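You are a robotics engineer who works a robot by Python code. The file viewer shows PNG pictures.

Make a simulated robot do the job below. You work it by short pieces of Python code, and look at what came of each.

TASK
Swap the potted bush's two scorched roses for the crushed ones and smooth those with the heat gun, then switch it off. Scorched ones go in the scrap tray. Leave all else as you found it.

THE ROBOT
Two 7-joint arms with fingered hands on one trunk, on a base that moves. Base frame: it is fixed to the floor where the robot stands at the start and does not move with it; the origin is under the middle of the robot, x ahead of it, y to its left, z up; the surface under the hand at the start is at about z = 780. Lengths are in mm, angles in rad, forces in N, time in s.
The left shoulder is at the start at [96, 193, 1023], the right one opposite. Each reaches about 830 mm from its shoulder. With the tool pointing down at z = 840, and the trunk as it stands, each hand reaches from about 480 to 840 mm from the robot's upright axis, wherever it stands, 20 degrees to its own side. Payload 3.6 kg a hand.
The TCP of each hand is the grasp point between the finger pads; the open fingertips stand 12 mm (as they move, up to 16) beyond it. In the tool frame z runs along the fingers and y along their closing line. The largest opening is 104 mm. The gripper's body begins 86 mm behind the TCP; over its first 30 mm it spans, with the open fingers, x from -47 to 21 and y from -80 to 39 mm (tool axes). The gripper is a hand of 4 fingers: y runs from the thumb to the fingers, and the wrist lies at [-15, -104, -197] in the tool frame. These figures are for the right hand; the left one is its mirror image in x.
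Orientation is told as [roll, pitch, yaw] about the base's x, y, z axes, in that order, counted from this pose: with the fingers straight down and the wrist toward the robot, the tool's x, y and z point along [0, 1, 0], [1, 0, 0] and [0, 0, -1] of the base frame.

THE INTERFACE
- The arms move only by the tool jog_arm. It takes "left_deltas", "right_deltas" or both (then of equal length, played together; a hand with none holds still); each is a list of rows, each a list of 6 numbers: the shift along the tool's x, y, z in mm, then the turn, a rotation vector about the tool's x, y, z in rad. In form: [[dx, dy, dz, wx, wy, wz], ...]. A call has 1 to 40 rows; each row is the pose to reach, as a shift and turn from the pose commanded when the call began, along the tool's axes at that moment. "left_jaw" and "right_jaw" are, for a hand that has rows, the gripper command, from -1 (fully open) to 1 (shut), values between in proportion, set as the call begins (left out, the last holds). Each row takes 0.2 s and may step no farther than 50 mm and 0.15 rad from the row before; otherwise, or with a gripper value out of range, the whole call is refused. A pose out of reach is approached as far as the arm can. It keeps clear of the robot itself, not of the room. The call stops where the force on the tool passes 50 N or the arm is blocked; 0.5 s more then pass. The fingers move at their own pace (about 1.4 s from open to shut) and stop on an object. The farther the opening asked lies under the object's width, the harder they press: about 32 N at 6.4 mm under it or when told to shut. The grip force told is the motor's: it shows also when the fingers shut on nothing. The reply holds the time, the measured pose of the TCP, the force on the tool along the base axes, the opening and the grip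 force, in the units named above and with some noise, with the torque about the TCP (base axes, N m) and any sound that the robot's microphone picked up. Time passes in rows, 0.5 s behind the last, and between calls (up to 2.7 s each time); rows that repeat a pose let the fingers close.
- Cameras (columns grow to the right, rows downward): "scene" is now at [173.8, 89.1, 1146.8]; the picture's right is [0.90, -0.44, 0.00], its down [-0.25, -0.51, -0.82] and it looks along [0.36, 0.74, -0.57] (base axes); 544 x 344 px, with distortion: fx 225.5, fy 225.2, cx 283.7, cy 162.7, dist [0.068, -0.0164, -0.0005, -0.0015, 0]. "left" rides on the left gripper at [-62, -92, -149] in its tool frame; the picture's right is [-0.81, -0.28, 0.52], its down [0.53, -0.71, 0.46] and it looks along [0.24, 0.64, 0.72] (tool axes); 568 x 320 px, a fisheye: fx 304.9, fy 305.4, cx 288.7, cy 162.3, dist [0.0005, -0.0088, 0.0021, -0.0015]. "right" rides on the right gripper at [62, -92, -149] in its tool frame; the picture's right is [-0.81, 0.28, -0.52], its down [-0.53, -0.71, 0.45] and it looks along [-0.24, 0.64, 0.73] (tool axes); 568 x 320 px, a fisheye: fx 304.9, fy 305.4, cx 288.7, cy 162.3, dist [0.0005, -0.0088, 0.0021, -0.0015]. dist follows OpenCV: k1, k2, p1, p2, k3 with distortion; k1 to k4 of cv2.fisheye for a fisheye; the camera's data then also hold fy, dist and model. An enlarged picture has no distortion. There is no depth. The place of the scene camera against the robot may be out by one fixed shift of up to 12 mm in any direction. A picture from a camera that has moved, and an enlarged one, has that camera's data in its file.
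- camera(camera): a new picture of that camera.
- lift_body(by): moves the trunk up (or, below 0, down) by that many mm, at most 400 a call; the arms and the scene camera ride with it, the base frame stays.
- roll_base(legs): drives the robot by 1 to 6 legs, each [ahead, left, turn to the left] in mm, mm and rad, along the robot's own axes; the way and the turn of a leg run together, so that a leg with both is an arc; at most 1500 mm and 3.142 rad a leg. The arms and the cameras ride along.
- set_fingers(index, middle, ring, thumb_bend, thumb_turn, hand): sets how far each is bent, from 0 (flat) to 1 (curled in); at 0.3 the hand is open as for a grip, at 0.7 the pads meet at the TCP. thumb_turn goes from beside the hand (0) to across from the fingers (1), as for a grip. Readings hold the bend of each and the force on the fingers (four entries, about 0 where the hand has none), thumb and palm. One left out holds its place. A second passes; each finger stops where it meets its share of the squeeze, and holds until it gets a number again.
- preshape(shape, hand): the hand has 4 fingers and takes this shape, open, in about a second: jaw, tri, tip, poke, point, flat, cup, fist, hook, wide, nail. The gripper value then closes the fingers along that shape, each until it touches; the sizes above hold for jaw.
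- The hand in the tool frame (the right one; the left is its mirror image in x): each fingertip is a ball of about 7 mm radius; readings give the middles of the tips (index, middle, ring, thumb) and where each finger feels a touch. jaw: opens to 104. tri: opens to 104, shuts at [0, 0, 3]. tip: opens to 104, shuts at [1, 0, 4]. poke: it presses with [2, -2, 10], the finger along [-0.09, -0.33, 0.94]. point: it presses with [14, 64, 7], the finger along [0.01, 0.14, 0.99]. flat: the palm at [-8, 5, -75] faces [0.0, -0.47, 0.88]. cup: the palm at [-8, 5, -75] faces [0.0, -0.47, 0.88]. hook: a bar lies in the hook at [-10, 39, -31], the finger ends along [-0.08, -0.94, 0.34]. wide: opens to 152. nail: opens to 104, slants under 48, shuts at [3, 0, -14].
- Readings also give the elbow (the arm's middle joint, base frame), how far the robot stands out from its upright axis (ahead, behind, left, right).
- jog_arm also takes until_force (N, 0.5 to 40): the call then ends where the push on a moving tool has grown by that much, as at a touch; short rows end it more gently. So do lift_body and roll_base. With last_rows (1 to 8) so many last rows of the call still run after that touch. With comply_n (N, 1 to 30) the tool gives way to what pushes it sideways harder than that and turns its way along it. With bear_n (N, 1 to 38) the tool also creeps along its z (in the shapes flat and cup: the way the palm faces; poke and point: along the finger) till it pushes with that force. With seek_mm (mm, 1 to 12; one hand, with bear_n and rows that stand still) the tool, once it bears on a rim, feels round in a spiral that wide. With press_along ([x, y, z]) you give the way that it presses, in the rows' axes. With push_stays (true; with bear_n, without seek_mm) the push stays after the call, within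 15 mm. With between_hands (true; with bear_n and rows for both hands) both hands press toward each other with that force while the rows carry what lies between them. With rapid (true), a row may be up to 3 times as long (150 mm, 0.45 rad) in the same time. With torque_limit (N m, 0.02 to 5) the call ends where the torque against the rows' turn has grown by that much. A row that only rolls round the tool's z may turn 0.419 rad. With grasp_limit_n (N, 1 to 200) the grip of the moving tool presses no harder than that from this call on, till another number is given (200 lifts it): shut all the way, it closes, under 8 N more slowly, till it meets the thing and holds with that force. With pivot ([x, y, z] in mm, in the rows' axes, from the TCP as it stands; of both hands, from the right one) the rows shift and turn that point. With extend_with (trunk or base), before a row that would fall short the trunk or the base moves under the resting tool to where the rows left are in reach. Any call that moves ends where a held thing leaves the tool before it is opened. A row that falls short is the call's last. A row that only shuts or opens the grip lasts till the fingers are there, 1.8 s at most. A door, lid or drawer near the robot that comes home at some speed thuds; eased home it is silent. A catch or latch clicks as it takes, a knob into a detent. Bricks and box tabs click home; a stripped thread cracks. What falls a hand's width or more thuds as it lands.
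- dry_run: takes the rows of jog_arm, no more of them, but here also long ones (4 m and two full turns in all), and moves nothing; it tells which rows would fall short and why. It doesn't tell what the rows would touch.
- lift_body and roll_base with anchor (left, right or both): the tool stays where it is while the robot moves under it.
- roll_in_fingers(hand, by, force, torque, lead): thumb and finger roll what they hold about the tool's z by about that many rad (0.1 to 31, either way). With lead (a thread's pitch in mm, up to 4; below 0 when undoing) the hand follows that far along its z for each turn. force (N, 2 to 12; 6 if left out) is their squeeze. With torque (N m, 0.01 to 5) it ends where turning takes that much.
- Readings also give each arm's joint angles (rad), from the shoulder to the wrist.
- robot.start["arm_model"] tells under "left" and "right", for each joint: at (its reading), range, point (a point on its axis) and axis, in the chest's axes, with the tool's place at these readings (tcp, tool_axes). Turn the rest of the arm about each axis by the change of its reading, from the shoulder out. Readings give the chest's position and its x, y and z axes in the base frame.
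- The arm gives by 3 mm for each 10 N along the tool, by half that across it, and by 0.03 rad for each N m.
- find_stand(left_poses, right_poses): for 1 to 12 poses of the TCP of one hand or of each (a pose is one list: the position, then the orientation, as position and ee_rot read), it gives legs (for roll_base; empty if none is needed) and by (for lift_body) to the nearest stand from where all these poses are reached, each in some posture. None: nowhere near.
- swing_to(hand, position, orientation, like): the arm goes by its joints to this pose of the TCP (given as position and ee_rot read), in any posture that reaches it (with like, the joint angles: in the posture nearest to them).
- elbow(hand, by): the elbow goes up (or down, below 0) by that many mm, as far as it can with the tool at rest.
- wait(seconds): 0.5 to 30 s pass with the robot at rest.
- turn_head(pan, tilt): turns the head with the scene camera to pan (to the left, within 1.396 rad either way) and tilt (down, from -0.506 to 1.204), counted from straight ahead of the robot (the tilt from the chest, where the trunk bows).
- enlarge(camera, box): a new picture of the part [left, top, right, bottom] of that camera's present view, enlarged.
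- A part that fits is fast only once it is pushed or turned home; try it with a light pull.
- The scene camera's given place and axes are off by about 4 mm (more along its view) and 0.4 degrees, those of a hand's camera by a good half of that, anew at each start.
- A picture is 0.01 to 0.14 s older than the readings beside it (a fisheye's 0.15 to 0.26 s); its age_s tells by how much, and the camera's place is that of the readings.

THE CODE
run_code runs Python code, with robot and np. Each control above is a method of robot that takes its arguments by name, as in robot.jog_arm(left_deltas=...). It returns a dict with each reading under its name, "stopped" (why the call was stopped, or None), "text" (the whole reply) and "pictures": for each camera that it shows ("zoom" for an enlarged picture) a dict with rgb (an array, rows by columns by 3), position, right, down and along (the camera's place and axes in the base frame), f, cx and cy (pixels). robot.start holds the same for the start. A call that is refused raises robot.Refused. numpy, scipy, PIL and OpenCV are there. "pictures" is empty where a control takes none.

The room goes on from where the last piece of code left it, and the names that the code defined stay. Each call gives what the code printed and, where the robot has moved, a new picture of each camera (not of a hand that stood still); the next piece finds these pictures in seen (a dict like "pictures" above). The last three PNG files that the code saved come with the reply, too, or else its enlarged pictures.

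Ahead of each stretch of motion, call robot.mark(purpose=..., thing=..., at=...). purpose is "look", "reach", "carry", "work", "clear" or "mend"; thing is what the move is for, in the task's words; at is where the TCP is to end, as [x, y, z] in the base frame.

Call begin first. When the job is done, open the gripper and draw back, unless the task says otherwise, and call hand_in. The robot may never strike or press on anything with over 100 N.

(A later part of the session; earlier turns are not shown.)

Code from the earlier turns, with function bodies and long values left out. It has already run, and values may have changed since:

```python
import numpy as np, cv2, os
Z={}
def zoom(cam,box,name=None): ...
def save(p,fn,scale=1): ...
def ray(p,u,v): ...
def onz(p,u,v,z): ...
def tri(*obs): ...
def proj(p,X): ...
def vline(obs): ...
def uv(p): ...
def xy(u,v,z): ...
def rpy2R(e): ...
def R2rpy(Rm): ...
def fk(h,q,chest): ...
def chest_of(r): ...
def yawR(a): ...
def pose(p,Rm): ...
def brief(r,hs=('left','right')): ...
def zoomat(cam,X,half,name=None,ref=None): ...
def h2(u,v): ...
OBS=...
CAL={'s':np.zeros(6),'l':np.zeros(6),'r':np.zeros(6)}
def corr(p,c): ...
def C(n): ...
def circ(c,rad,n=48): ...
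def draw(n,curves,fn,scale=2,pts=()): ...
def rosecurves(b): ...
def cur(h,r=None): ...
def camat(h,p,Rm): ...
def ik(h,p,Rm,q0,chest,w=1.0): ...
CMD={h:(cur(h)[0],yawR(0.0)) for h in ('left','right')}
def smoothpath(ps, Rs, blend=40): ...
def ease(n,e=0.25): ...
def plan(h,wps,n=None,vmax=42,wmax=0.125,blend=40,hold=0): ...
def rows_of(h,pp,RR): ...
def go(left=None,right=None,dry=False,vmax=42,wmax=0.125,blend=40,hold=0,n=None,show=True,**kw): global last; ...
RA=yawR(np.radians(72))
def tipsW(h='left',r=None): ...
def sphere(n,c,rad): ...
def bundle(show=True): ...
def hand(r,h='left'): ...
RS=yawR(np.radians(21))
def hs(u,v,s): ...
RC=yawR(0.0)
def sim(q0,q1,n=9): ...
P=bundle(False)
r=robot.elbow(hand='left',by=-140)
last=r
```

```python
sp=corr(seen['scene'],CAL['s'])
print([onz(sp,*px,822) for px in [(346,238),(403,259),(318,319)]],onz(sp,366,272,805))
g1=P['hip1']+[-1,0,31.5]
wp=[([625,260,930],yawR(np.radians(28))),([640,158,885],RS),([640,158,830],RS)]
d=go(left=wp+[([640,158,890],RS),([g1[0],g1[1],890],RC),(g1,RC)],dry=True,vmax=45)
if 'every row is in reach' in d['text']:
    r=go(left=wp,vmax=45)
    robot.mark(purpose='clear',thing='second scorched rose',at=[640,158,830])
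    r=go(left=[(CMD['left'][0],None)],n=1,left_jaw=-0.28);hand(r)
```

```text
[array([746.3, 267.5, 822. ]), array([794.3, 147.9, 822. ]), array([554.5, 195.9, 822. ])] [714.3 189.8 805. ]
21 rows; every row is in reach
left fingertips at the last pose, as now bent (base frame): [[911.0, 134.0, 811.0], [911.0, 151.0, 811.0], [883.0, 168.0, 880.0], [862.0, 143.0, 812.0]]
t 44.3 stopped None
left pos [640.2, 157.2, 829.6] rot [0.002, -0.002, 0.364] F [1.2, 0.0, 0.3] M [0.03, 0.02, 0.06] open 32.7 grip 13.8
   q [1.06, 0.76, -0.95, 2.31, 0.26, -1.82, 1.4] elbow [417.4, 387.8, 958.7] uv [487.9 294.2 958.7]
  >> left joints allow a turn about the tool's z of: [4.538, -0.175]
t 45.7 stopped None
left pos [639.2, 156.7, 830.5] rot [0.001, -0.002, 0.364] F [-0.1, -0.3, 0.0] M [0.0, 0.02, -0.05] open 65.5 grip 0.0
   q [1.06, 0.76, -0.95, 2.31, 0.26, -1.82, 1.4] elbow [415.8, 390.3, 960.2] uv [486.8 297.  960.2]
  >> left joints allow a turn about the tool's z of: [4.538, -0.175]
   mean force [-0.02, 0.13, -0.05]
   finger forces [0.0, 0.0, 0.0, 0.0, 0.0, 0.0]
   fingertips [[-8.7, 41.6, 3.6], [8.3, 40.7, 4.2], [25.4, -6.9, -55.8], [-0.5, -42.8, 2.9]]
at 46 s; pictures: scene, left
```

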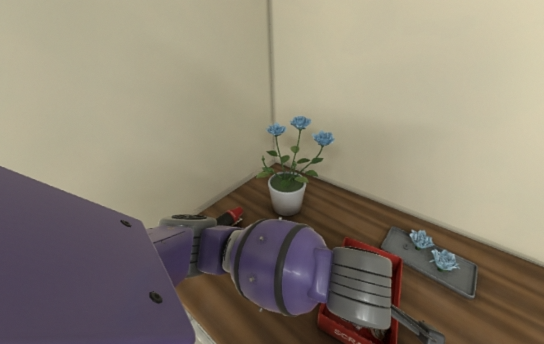

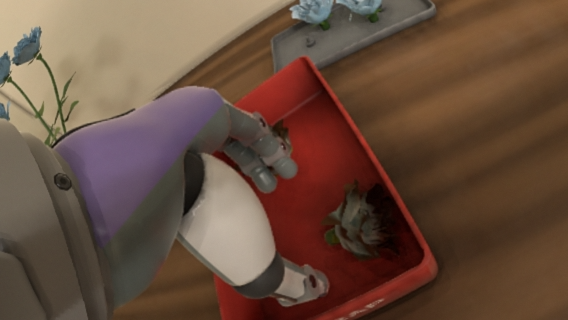

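```python
P=bundle(False);print(P['hip1'],P['hip2'],P['Apin'],P['Bpin'],P['Ajoint'],P['Bjoint'])
g1=P['hip1']+[-0.3,0.5,31.0]
robot.mark(purpose='reach',thing='first crushed rose',at=g1.round(1).tolist())
r=go(left=[([645,158,880],RS),([g1[0],g1[1],885],RC),(g1+[0,0,30],RC)],vmax=40,blend=30,left_jaw=-0.35)
zoomat('left',P['hip1']+[0,0,30],80,'l9');zoomat('right',P['hip1']+[0,0,35],35,'r9');zoomat('scene',P['hip1']+[0,0,35],40,'s9')
T=tipsW()
for n,fn in (('s9','a.png'),('r9','b.png'),('l9','c.png')):
    draw(n,rosecurves(P['hip1'])+[sphere(n,T[i],7) for i in (0,1,3)],fn,scale=1.5)
```

```text
{'s': array([-1.5,  1.3,  3.3, -1.8,  5.4,  6.7]), 'l': array([-0.1, -1.8,  0.8, -0.9,  2.6, -0.2]), 'r': array([-1.2, -0.2, -1.3, -2.3,  1.7,  2.4])}
[888.9 142.7 783.3] [866.6  85.  784. ] [691.3 531.1 972.6] [719.1 430.5 987.4] [690.6 530.2 963.5] [718.5 430.6 978.1]
t 48.4 stopped None
left pos [888.4, 142.2, 844.5] rot [-0.001, 0.004, 0.001] F [-0.4, 0.5, 0.2] M [0.02, -0.01, -0.02] open 68.1 grip 0.1
   q [1.5, 0.41, -0.9, 1.23, 0.57, -1.2, 0.62] elbow [531.3, 293.5, 1012.2] uv [ 580.1  178.6 1012.2]
  >> left joints allow a turn about the tool's z of: [1.047, -1.222]
at 48 s; pictures: scene, left, a.png, b.png, c.png
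```

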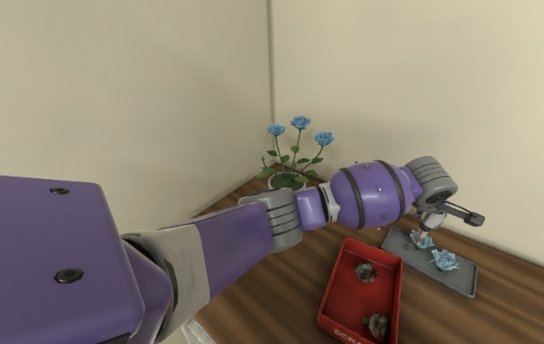

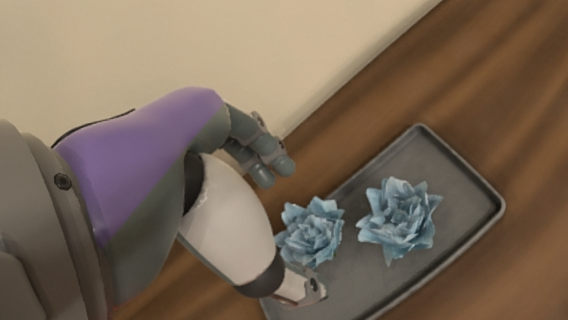

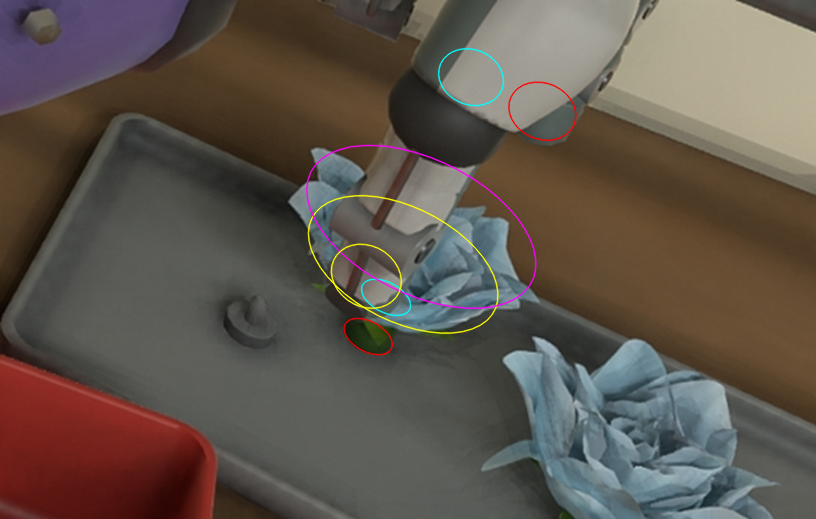

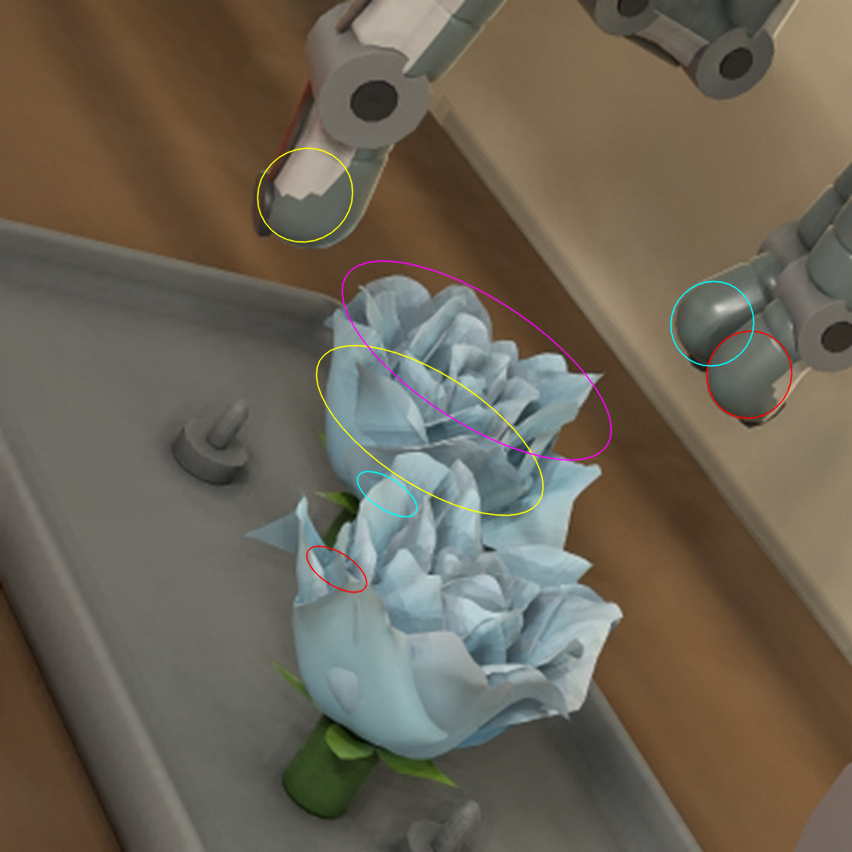

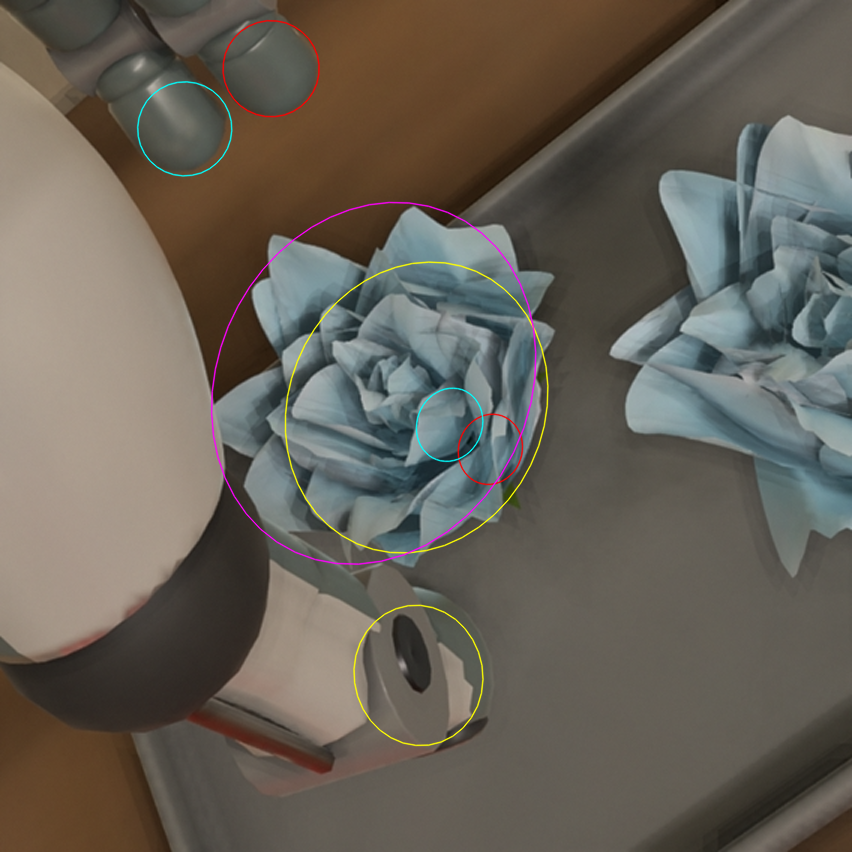

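```python
r=go(left=[(g1+[0,0.3,-0.7],None)],vmax=12)
r=go(left=[(CMD['left'][0],None)],n=1,left_jaw=1.0,grasp_limit_n=12);hand(r)
zoomat('left',P['hip1']+[0,0,20],80,'l10');zoomat('right',P['hip1']+[0,0,20],35,'r10');zoomat('scene',P['hip1']+[0,0,20],40,'s10')
for n,fn in (('s10','a.png'),('r10','b.png'),('l10','c.png')):
    draw(n,rosecurves(P['hip1']),fn,scale=1.5)
```

```text
t 49.3 stopped None
left pos [888.3, 144.1, 812.8] rot [-0.001, 0.004, 0.003] F [0.3, 0.8, -0.1] M [0.01, 0.03, 0.02] open 68.1 grip 0.0
   q [1.46, 0.39, -0.9, 1.18, 0.54, -1.13, 0.62] elbow [529.3, 291.6, 998.9] uv [577.8 177.2 998.9]
  >> left joints allow a turn about the tool's z of: [1.047, -1.222]
t 51.0 stopped None
left pos [888.2, 144.2, 813.0] rot [-0.003, 0.002, 0.003] F [0.5, -0.1, -0.1] M [0.01, -0.01, 0.02] open 32.7 grip 0.0
   q [1.46, 0.39, -0.9, 1.18, 0.54, -1.13, 0.62] elbow [528.8, 289.4, 997.5] uv [576.8 175.1 997.5]
  >> left joints allow a turn about the tool's z of: [1.047, -1.222]
   mean force [0.13, -0.1, -0.16]
   finger forces [0.2, 0.2, 0.0, 0.0, 0.6, 0.0]
   fingertips [[-8.2, 22.0, 4.1], [8.9, 18.8, 4.3], [25.4, -6.9, -55.8], [0.2, -27.1, 2.6]]
   touch [None, [5.5, 14.4, 1.2], None, [0.2, -21.1, 0.3]]
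at 51 s; pictures: scene, left, a.png, b.png, c.png
```

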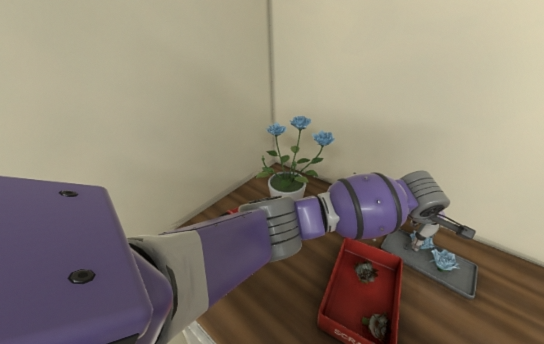

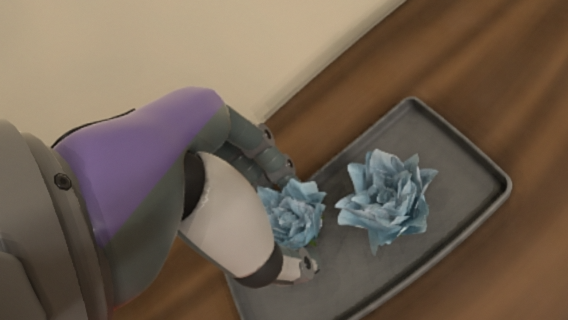

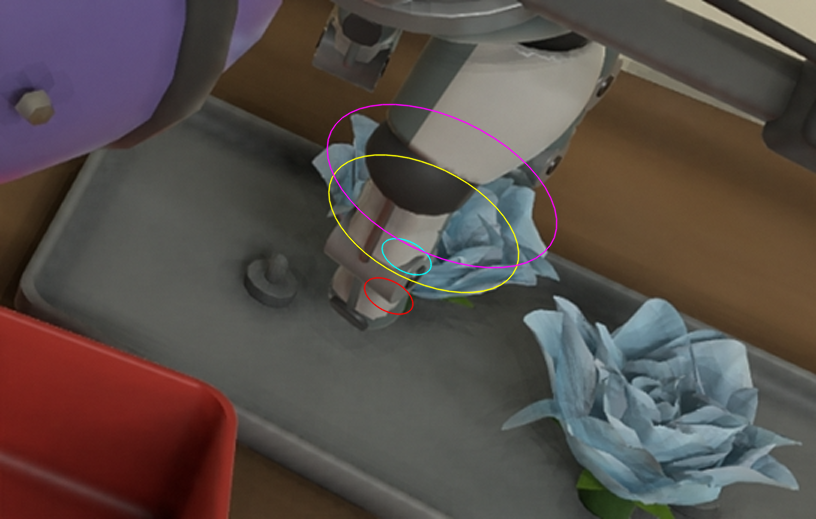

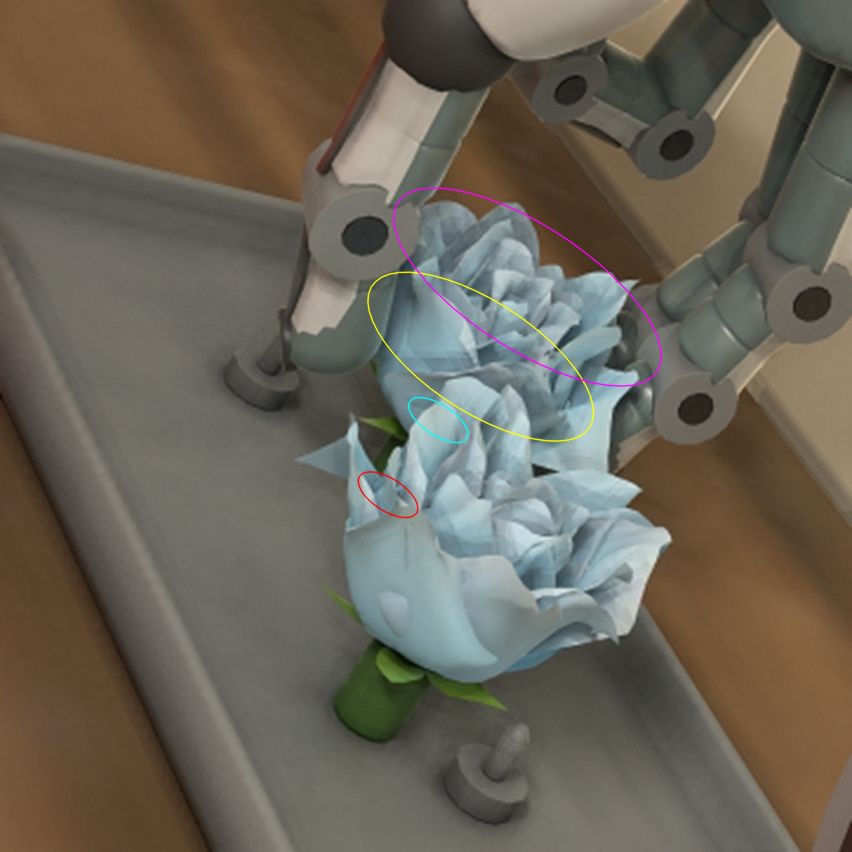

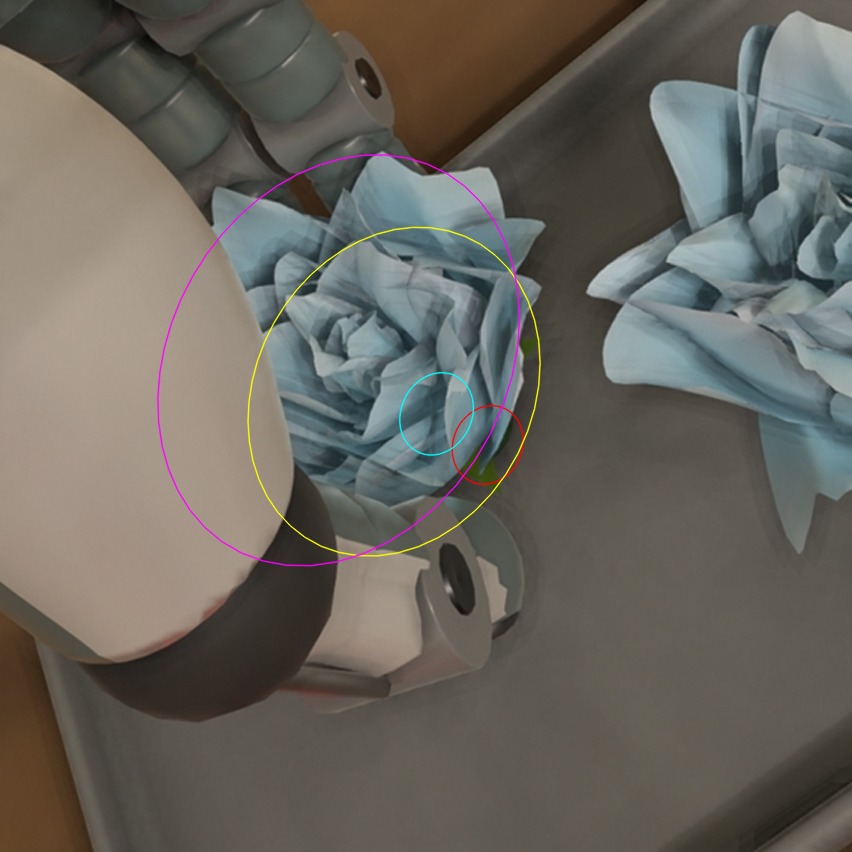

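```python
robot.mark(purpose='carry',thing='first crushed rose',at=[691,531,1012])
p=CMD['left'][0]
R_=CMD['left'][1]
pp=[p+[0,0,z] for z in (0,0,3,10,20,32,44,54,60)]
r=robot.jog_arm(left_deltas=rows_of('left',pp,[R_]*len(pp)),left_jaw=1.0,grasp_limit_n=12);last=r;CMD['left']=(pp[-1],R_);brief(r,('left',));hand(r)
X=cur('left')[0]+[0,0,-15]
zoomat('left',X,80,'l11');zoomat('right',X,35,'r11');zoomat('scene',X,40,'s11')
for n,fn in (('s11','a.png'),('r11','b.png'),('l11','c.png')):
    draw(n,[circ(P['hip1']+[0,0,60],5.5),circ(P['hip1']+[0,0,71],5.5)],fn,scale=1.5)
```

```text
t 53.3 stopped None
left pos [887.4, 143.2, 874.7] rot [-0.001, 0.002, 0.003] F [0.0, 0.3, 0.2] M [0.0, -0.01, -0.02] open 25.9 grip 8.4
   q [1.54, 0.43, -0.9, 1.28, 0.6, -1.26, 0.63] elbow [537.2, 300.1, 1020.9] uv [ 587.2  183.9 1020.9]
  >> left joints allow a turn about the tool's z of: [1.222, -1.222]
   finger forces [3.7, 4.7, 0.0, 0.1, 8.4, 0.0]
   fingertips [[-8.9, 22.0, 4.3], [8.6, 15.5, 4.9], [24.5, -3.7, -65.9], [-0.3, -24.2, 2.3]]
   touch [[-9.2, 15.5, 3.0], [8.5, 12.2, 4.1], None, [0.3, -19.0, 2.4]]
at 53 s; pictures: scene, left, a.png, b.png, c.png
```

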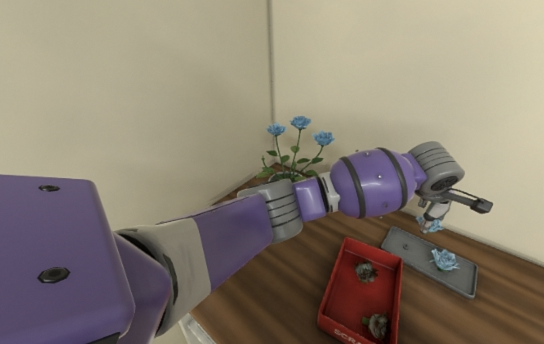

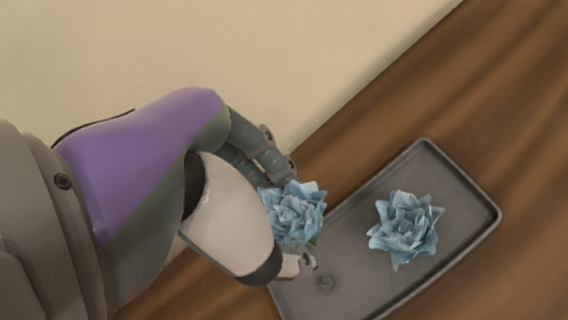

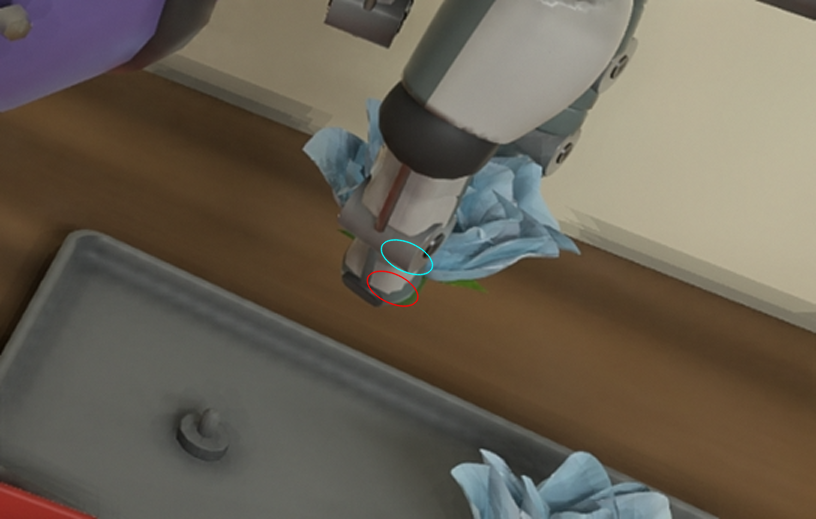

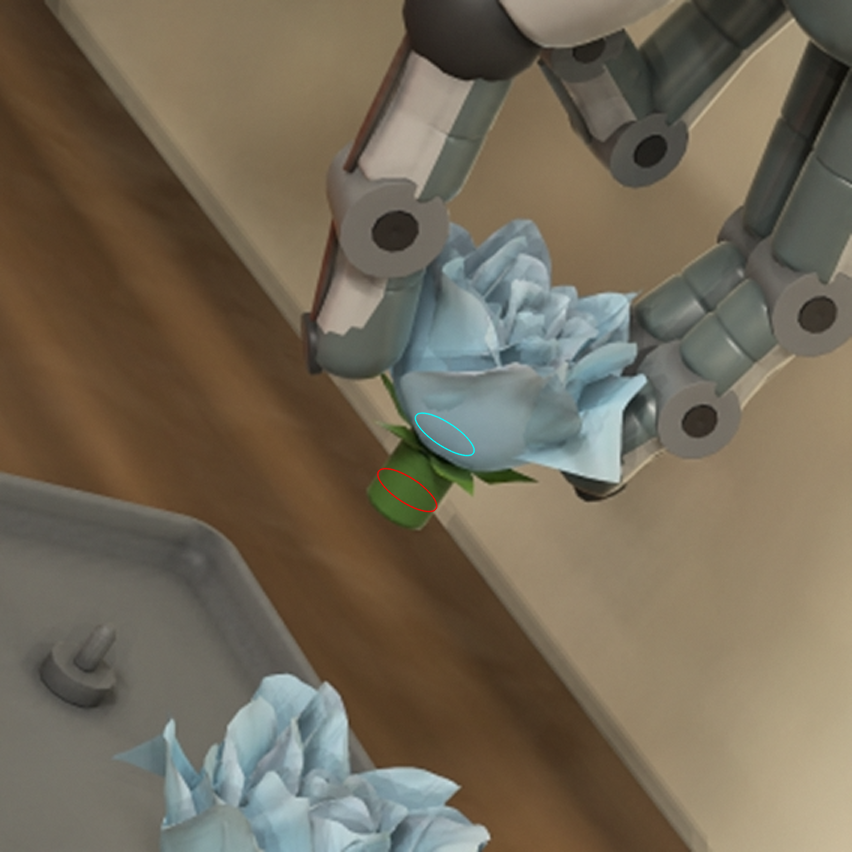

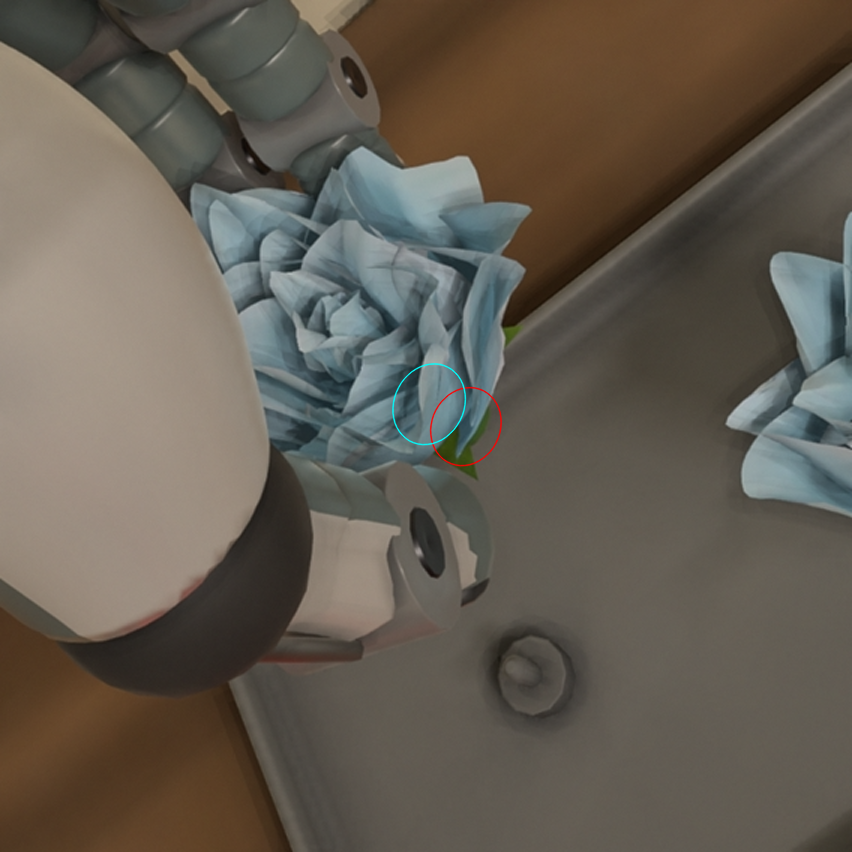

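```python
G11=cur('left')
wp=[([790,220,950],yawR(np.radians(20))),([665,400,1045],yawR(np.radians(55))),([672,515,1055],RA),([691.3,531.4,1040],RA),([691.3,531.4,1019],RA)]
d=go(left=wp,dry=True,vmax=42)
if 'every row is in reach' in d['text']:
    r=go(left=wp,vmax=42,blend=30);hand(r)
    def look3(tag,X,sc=(2,2,1.5)):
        zoomat('scene',X,18,'s'+tag);zoomat('right',X,20,'r'+tag);zoomat('left',X+[0,0,15],60,'l'+tag)
        for n,fn,s_ in zip(('s','r','l'),('a.png','b.png','c.png'),sc): save(Z[n+tag],fn,s_)
    look3('12',P['Apin']+[0,0,8])
```

```text
16 rows; every row is in reach
left fingertips at the last pose, as now bent (base frame): [[706.0, 549.0, 1015.0], [688.0, 549.0, 1015.0], [666.0, 535.0, 1085.0], [684.0, 509.0, 1016.0]]
t 56.9 stopped None
left pos [690.9, 530.8, 1020.0] rot [-0.002, 0.0, 1.256] F [0.0, 0.2, -0.4] M [-0.02, 0.0, 0.03] open 25.9 grip 11.7
   q [1.58, 1.31, -0.77, 1.67, 0.8, -1.82, 1.35] elbow [375.3, 486.6, 1127.8] uv [ 466.9  399.5 1127.8]
  >> left joints allow a turn about the tool's z of: [2.443, -0.349]
   finger forces [5.4, 6.2, 0.1, 0.0, 10.9, 0.1]
   fingertips [[-8.9, 22.0, 4.3], [8.6, 15.5, 4.9], [24.5, -3.7, -65.9], [-0.3, -24.2, 2.3]]
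   touch [[-9.3, 16.4, 2.7], [7.3, 12.2, 4.3], None, [-1.0, -18.7, 2.4]]
at 57 s; pictures: scene, left, a.png, b.png, c.png
```

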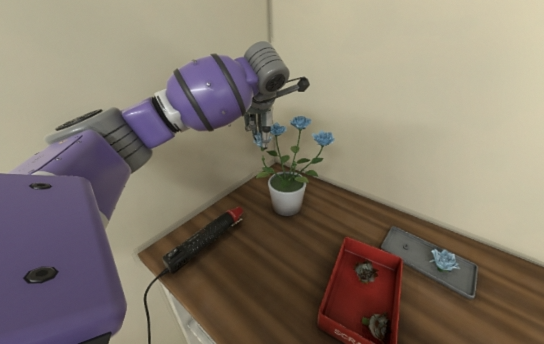

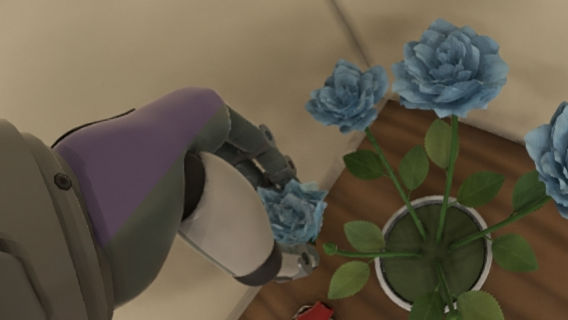

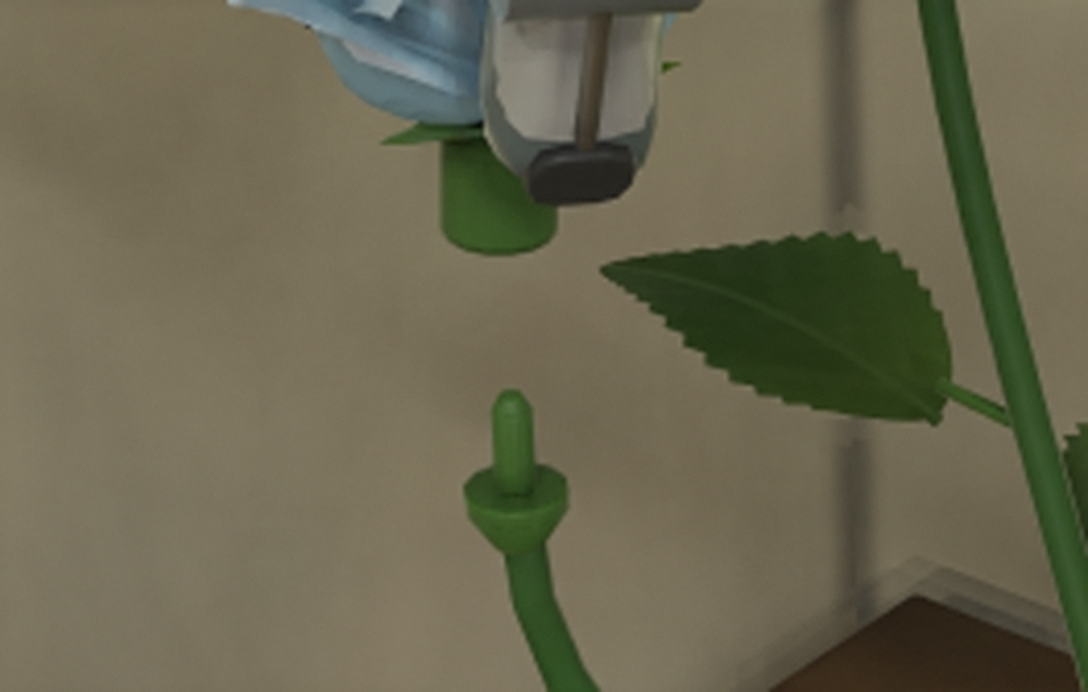

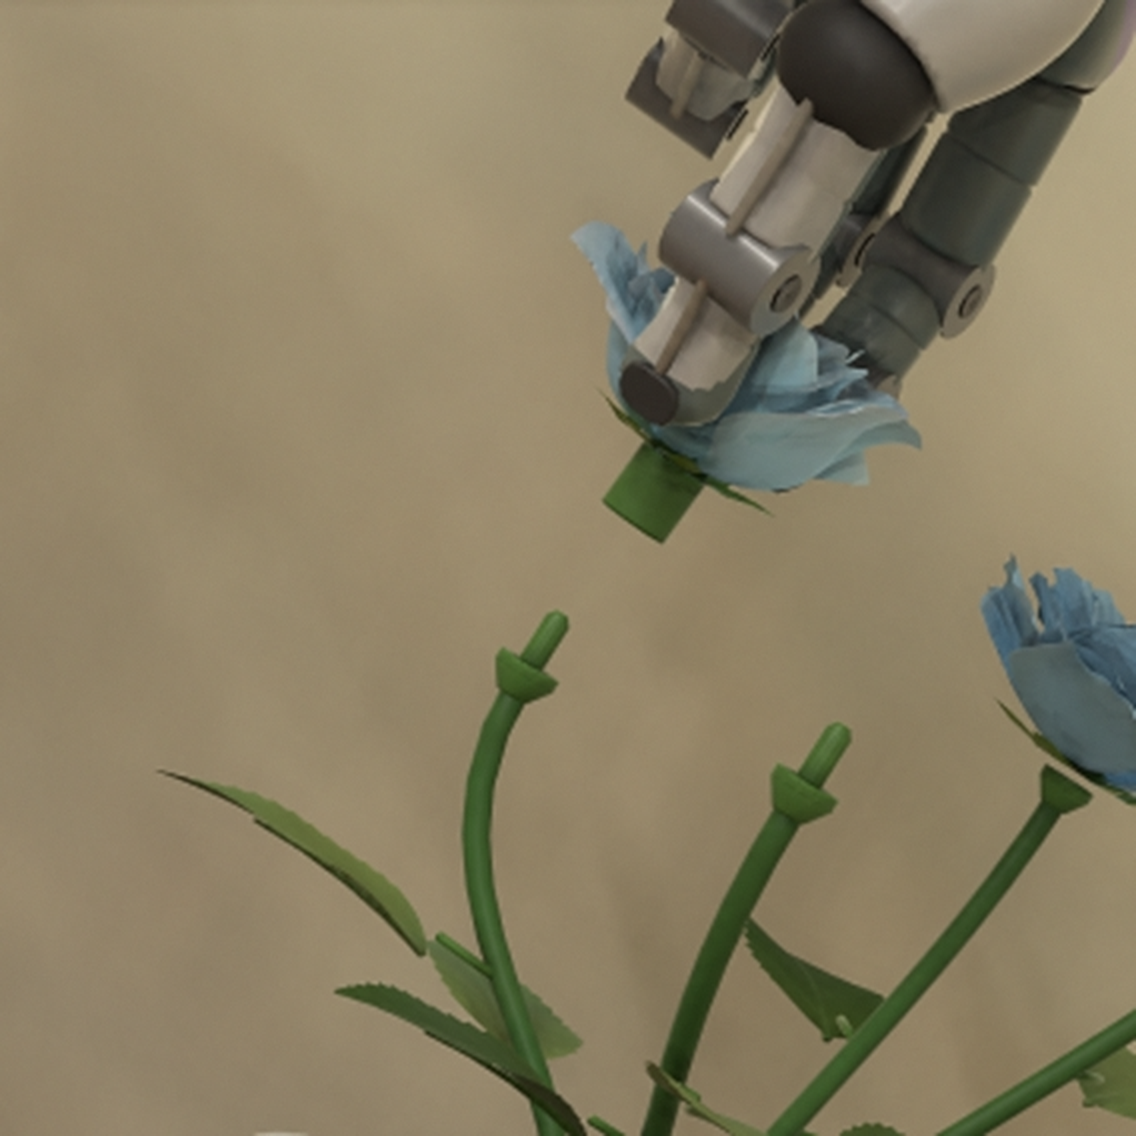

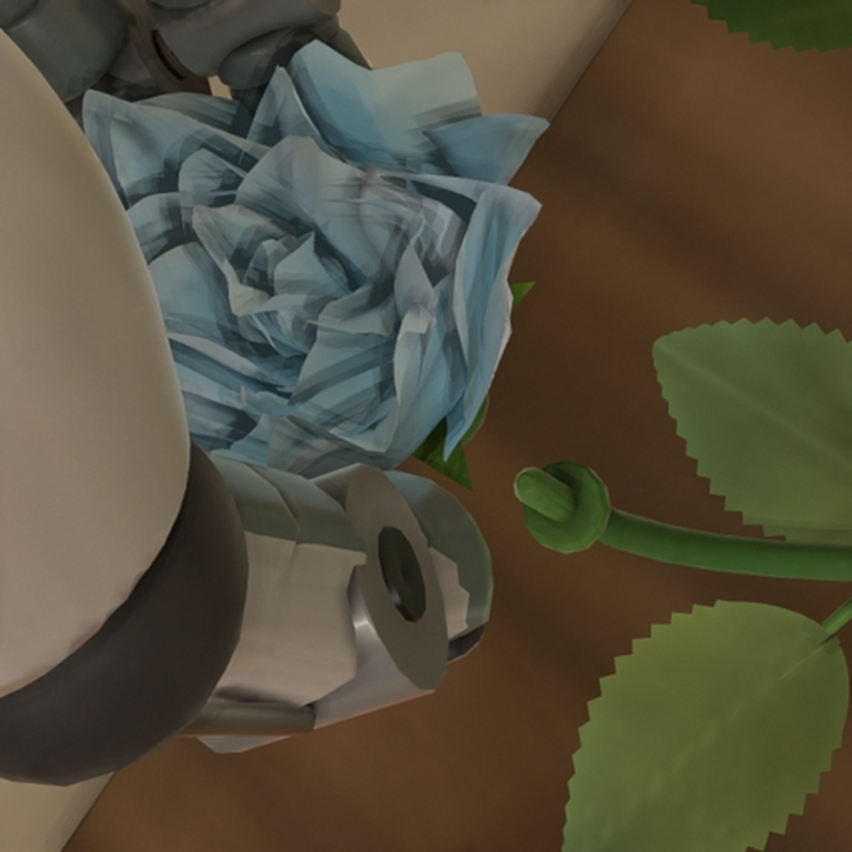

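```python
def T2(tag,sp_,rp_,sc=2): return tri((C('s'+tag),*hs(*sp_,sc)),(C('r'+tag),*hs(*rp_,sc)))
hb=T2('12',(499,228),(633,521));ht=T2('12',(498,128),(675,462));pb=T2('12',(517,489),(528,665));pt=T2('12',(511,395),(560,613))
print('hip bottom',hb,'hip top',ht,'pin base',pb,'pin tip',pt)
print('offset',hb[0]-pb[0],'axis',ht[0]-hb[0],'pin',pt[0]-pb[0])
p_,R_=cur('left');print('hip in tool',R_.T@(hb[0]-p_))
# the side view taken at the tray
c11=C('r11');X11=G11[0]+G11[1]@(R_.T@(hb[0]-p_));ax=R_.T@(ht[0]-hb[0])
draw('r11',[circ(X11,5.5),np.array([X11,X11+G11[1]@ax*3]),np.array([X11,X11+[0,0,35]])],'a.png',2)
draw('l12',[circ(hb[0],5.5),circ(pb[0],5)],'b.png',1.5)
draw('r12',[np.array([hb[0]-[0,0,30],hb[0]+[0,0,35]]),np.array([pb[0],pb[0]+[0,0,35]])],'c.png',2)
```

```text
hip bottom (array([691.9, 530.8, 991.5]), [1.2, 1.2]) hip top (array([ 691.9,  529.4, 1003. ]), [1.9, 1.9]) pin base (array([691. , 530.5, 963. ]), [0.0, 0.0]) pin tip (array([691. , 530.5, 973.1]), [0.1, 0.1])
offset [ 0.9  0.4 28.5] axis [-0.  -1.5 11.5] pin [-0.1  0.  10.1]
hip in tool [-0.9  0.4 28.5]
at 57 s; pictures: a.png, b.png, c.png
```

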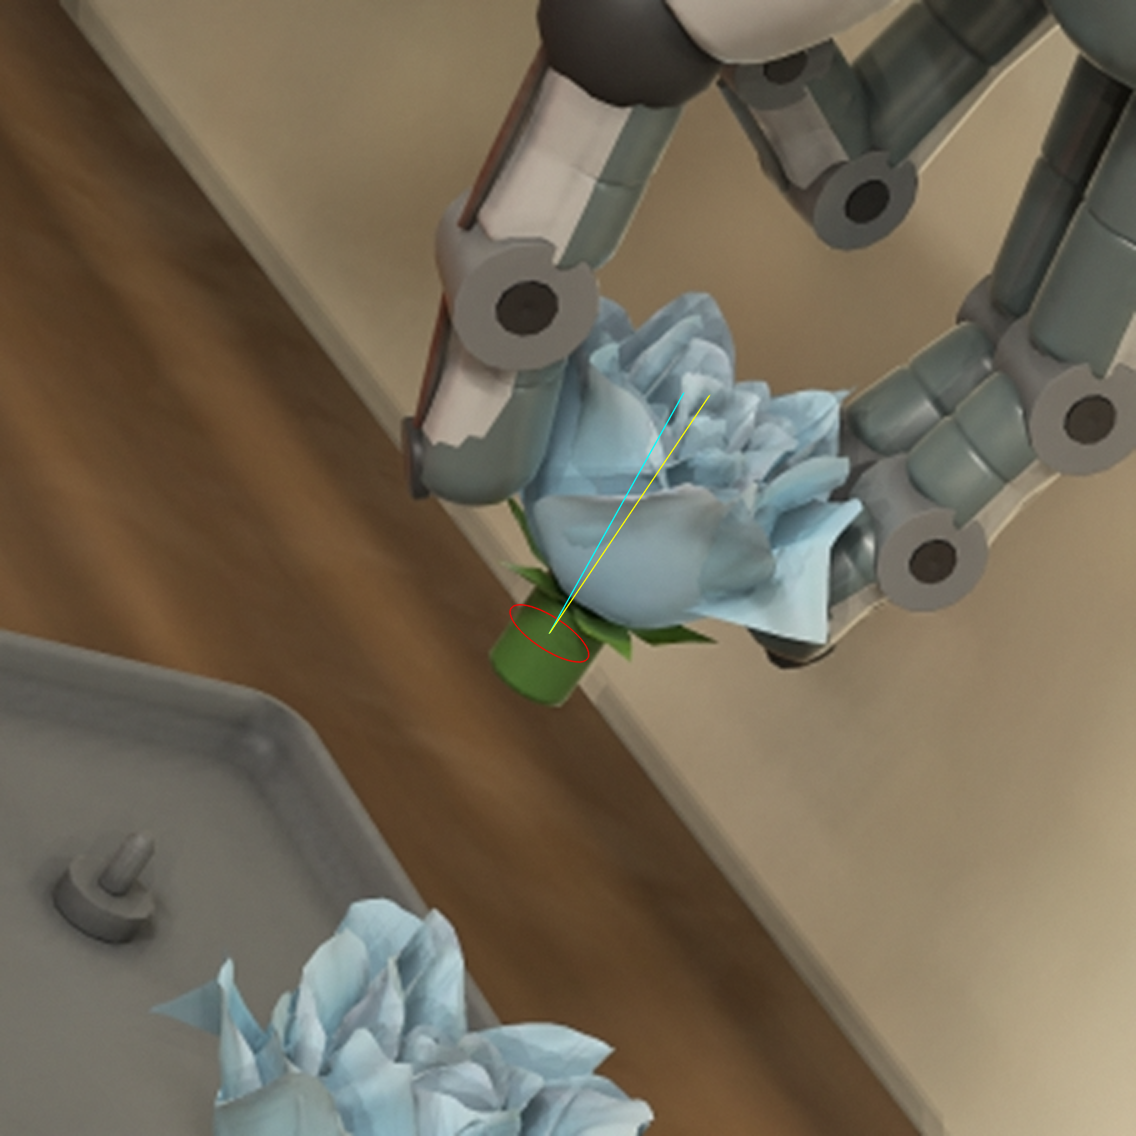

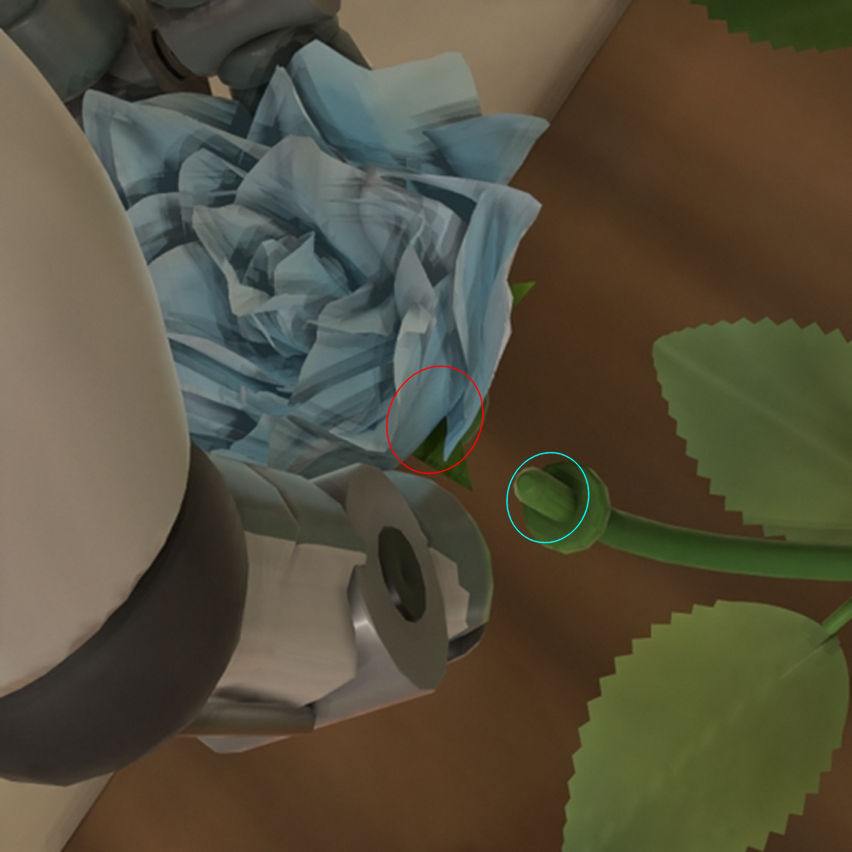

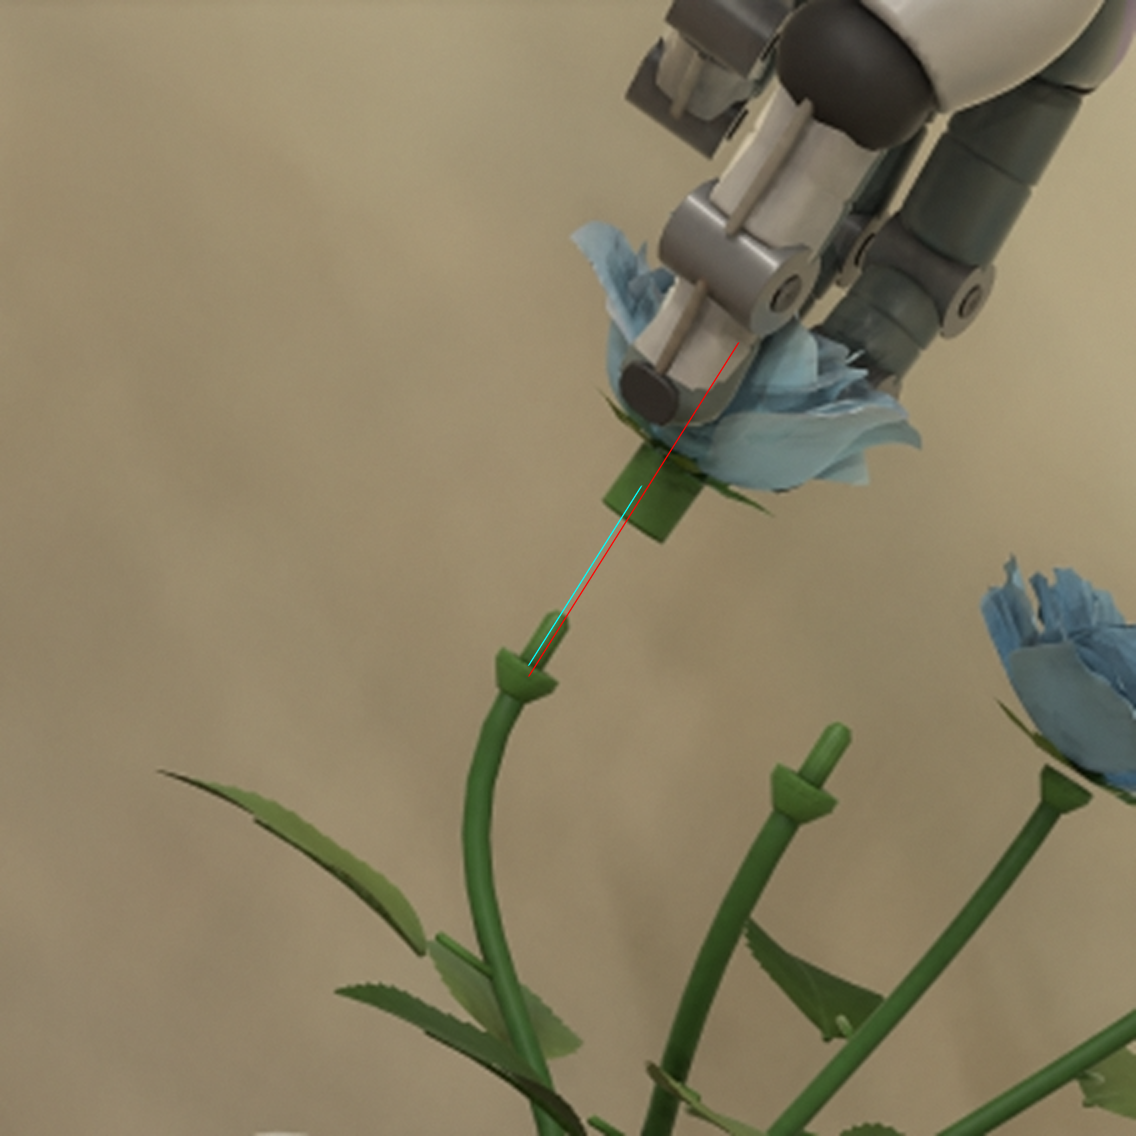

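```python
r=robot.wait(seconds=0.5);last=r;brief(r,('left',))
look3('13',P['Apin']+[0,0,8])
```

```text
t 57.4 stopped None
left pos [690.9, 530.6, 1020.2] rot [-0.002, 0.0, 1.256] F [-0.3, -0.3, -0.1] M [-0.04, -0.01, -0.01] open 25.9 grip 12.4
   q [1.58, 1.31, -0.77, 1.67, 0.8, -1.82, 1.36] elbow [375.3, 486.6, 1127.8] uv [ 466.9  399.5 1127.8]
at 57 s; pictures: scene, a.png, b.png, c.png
```

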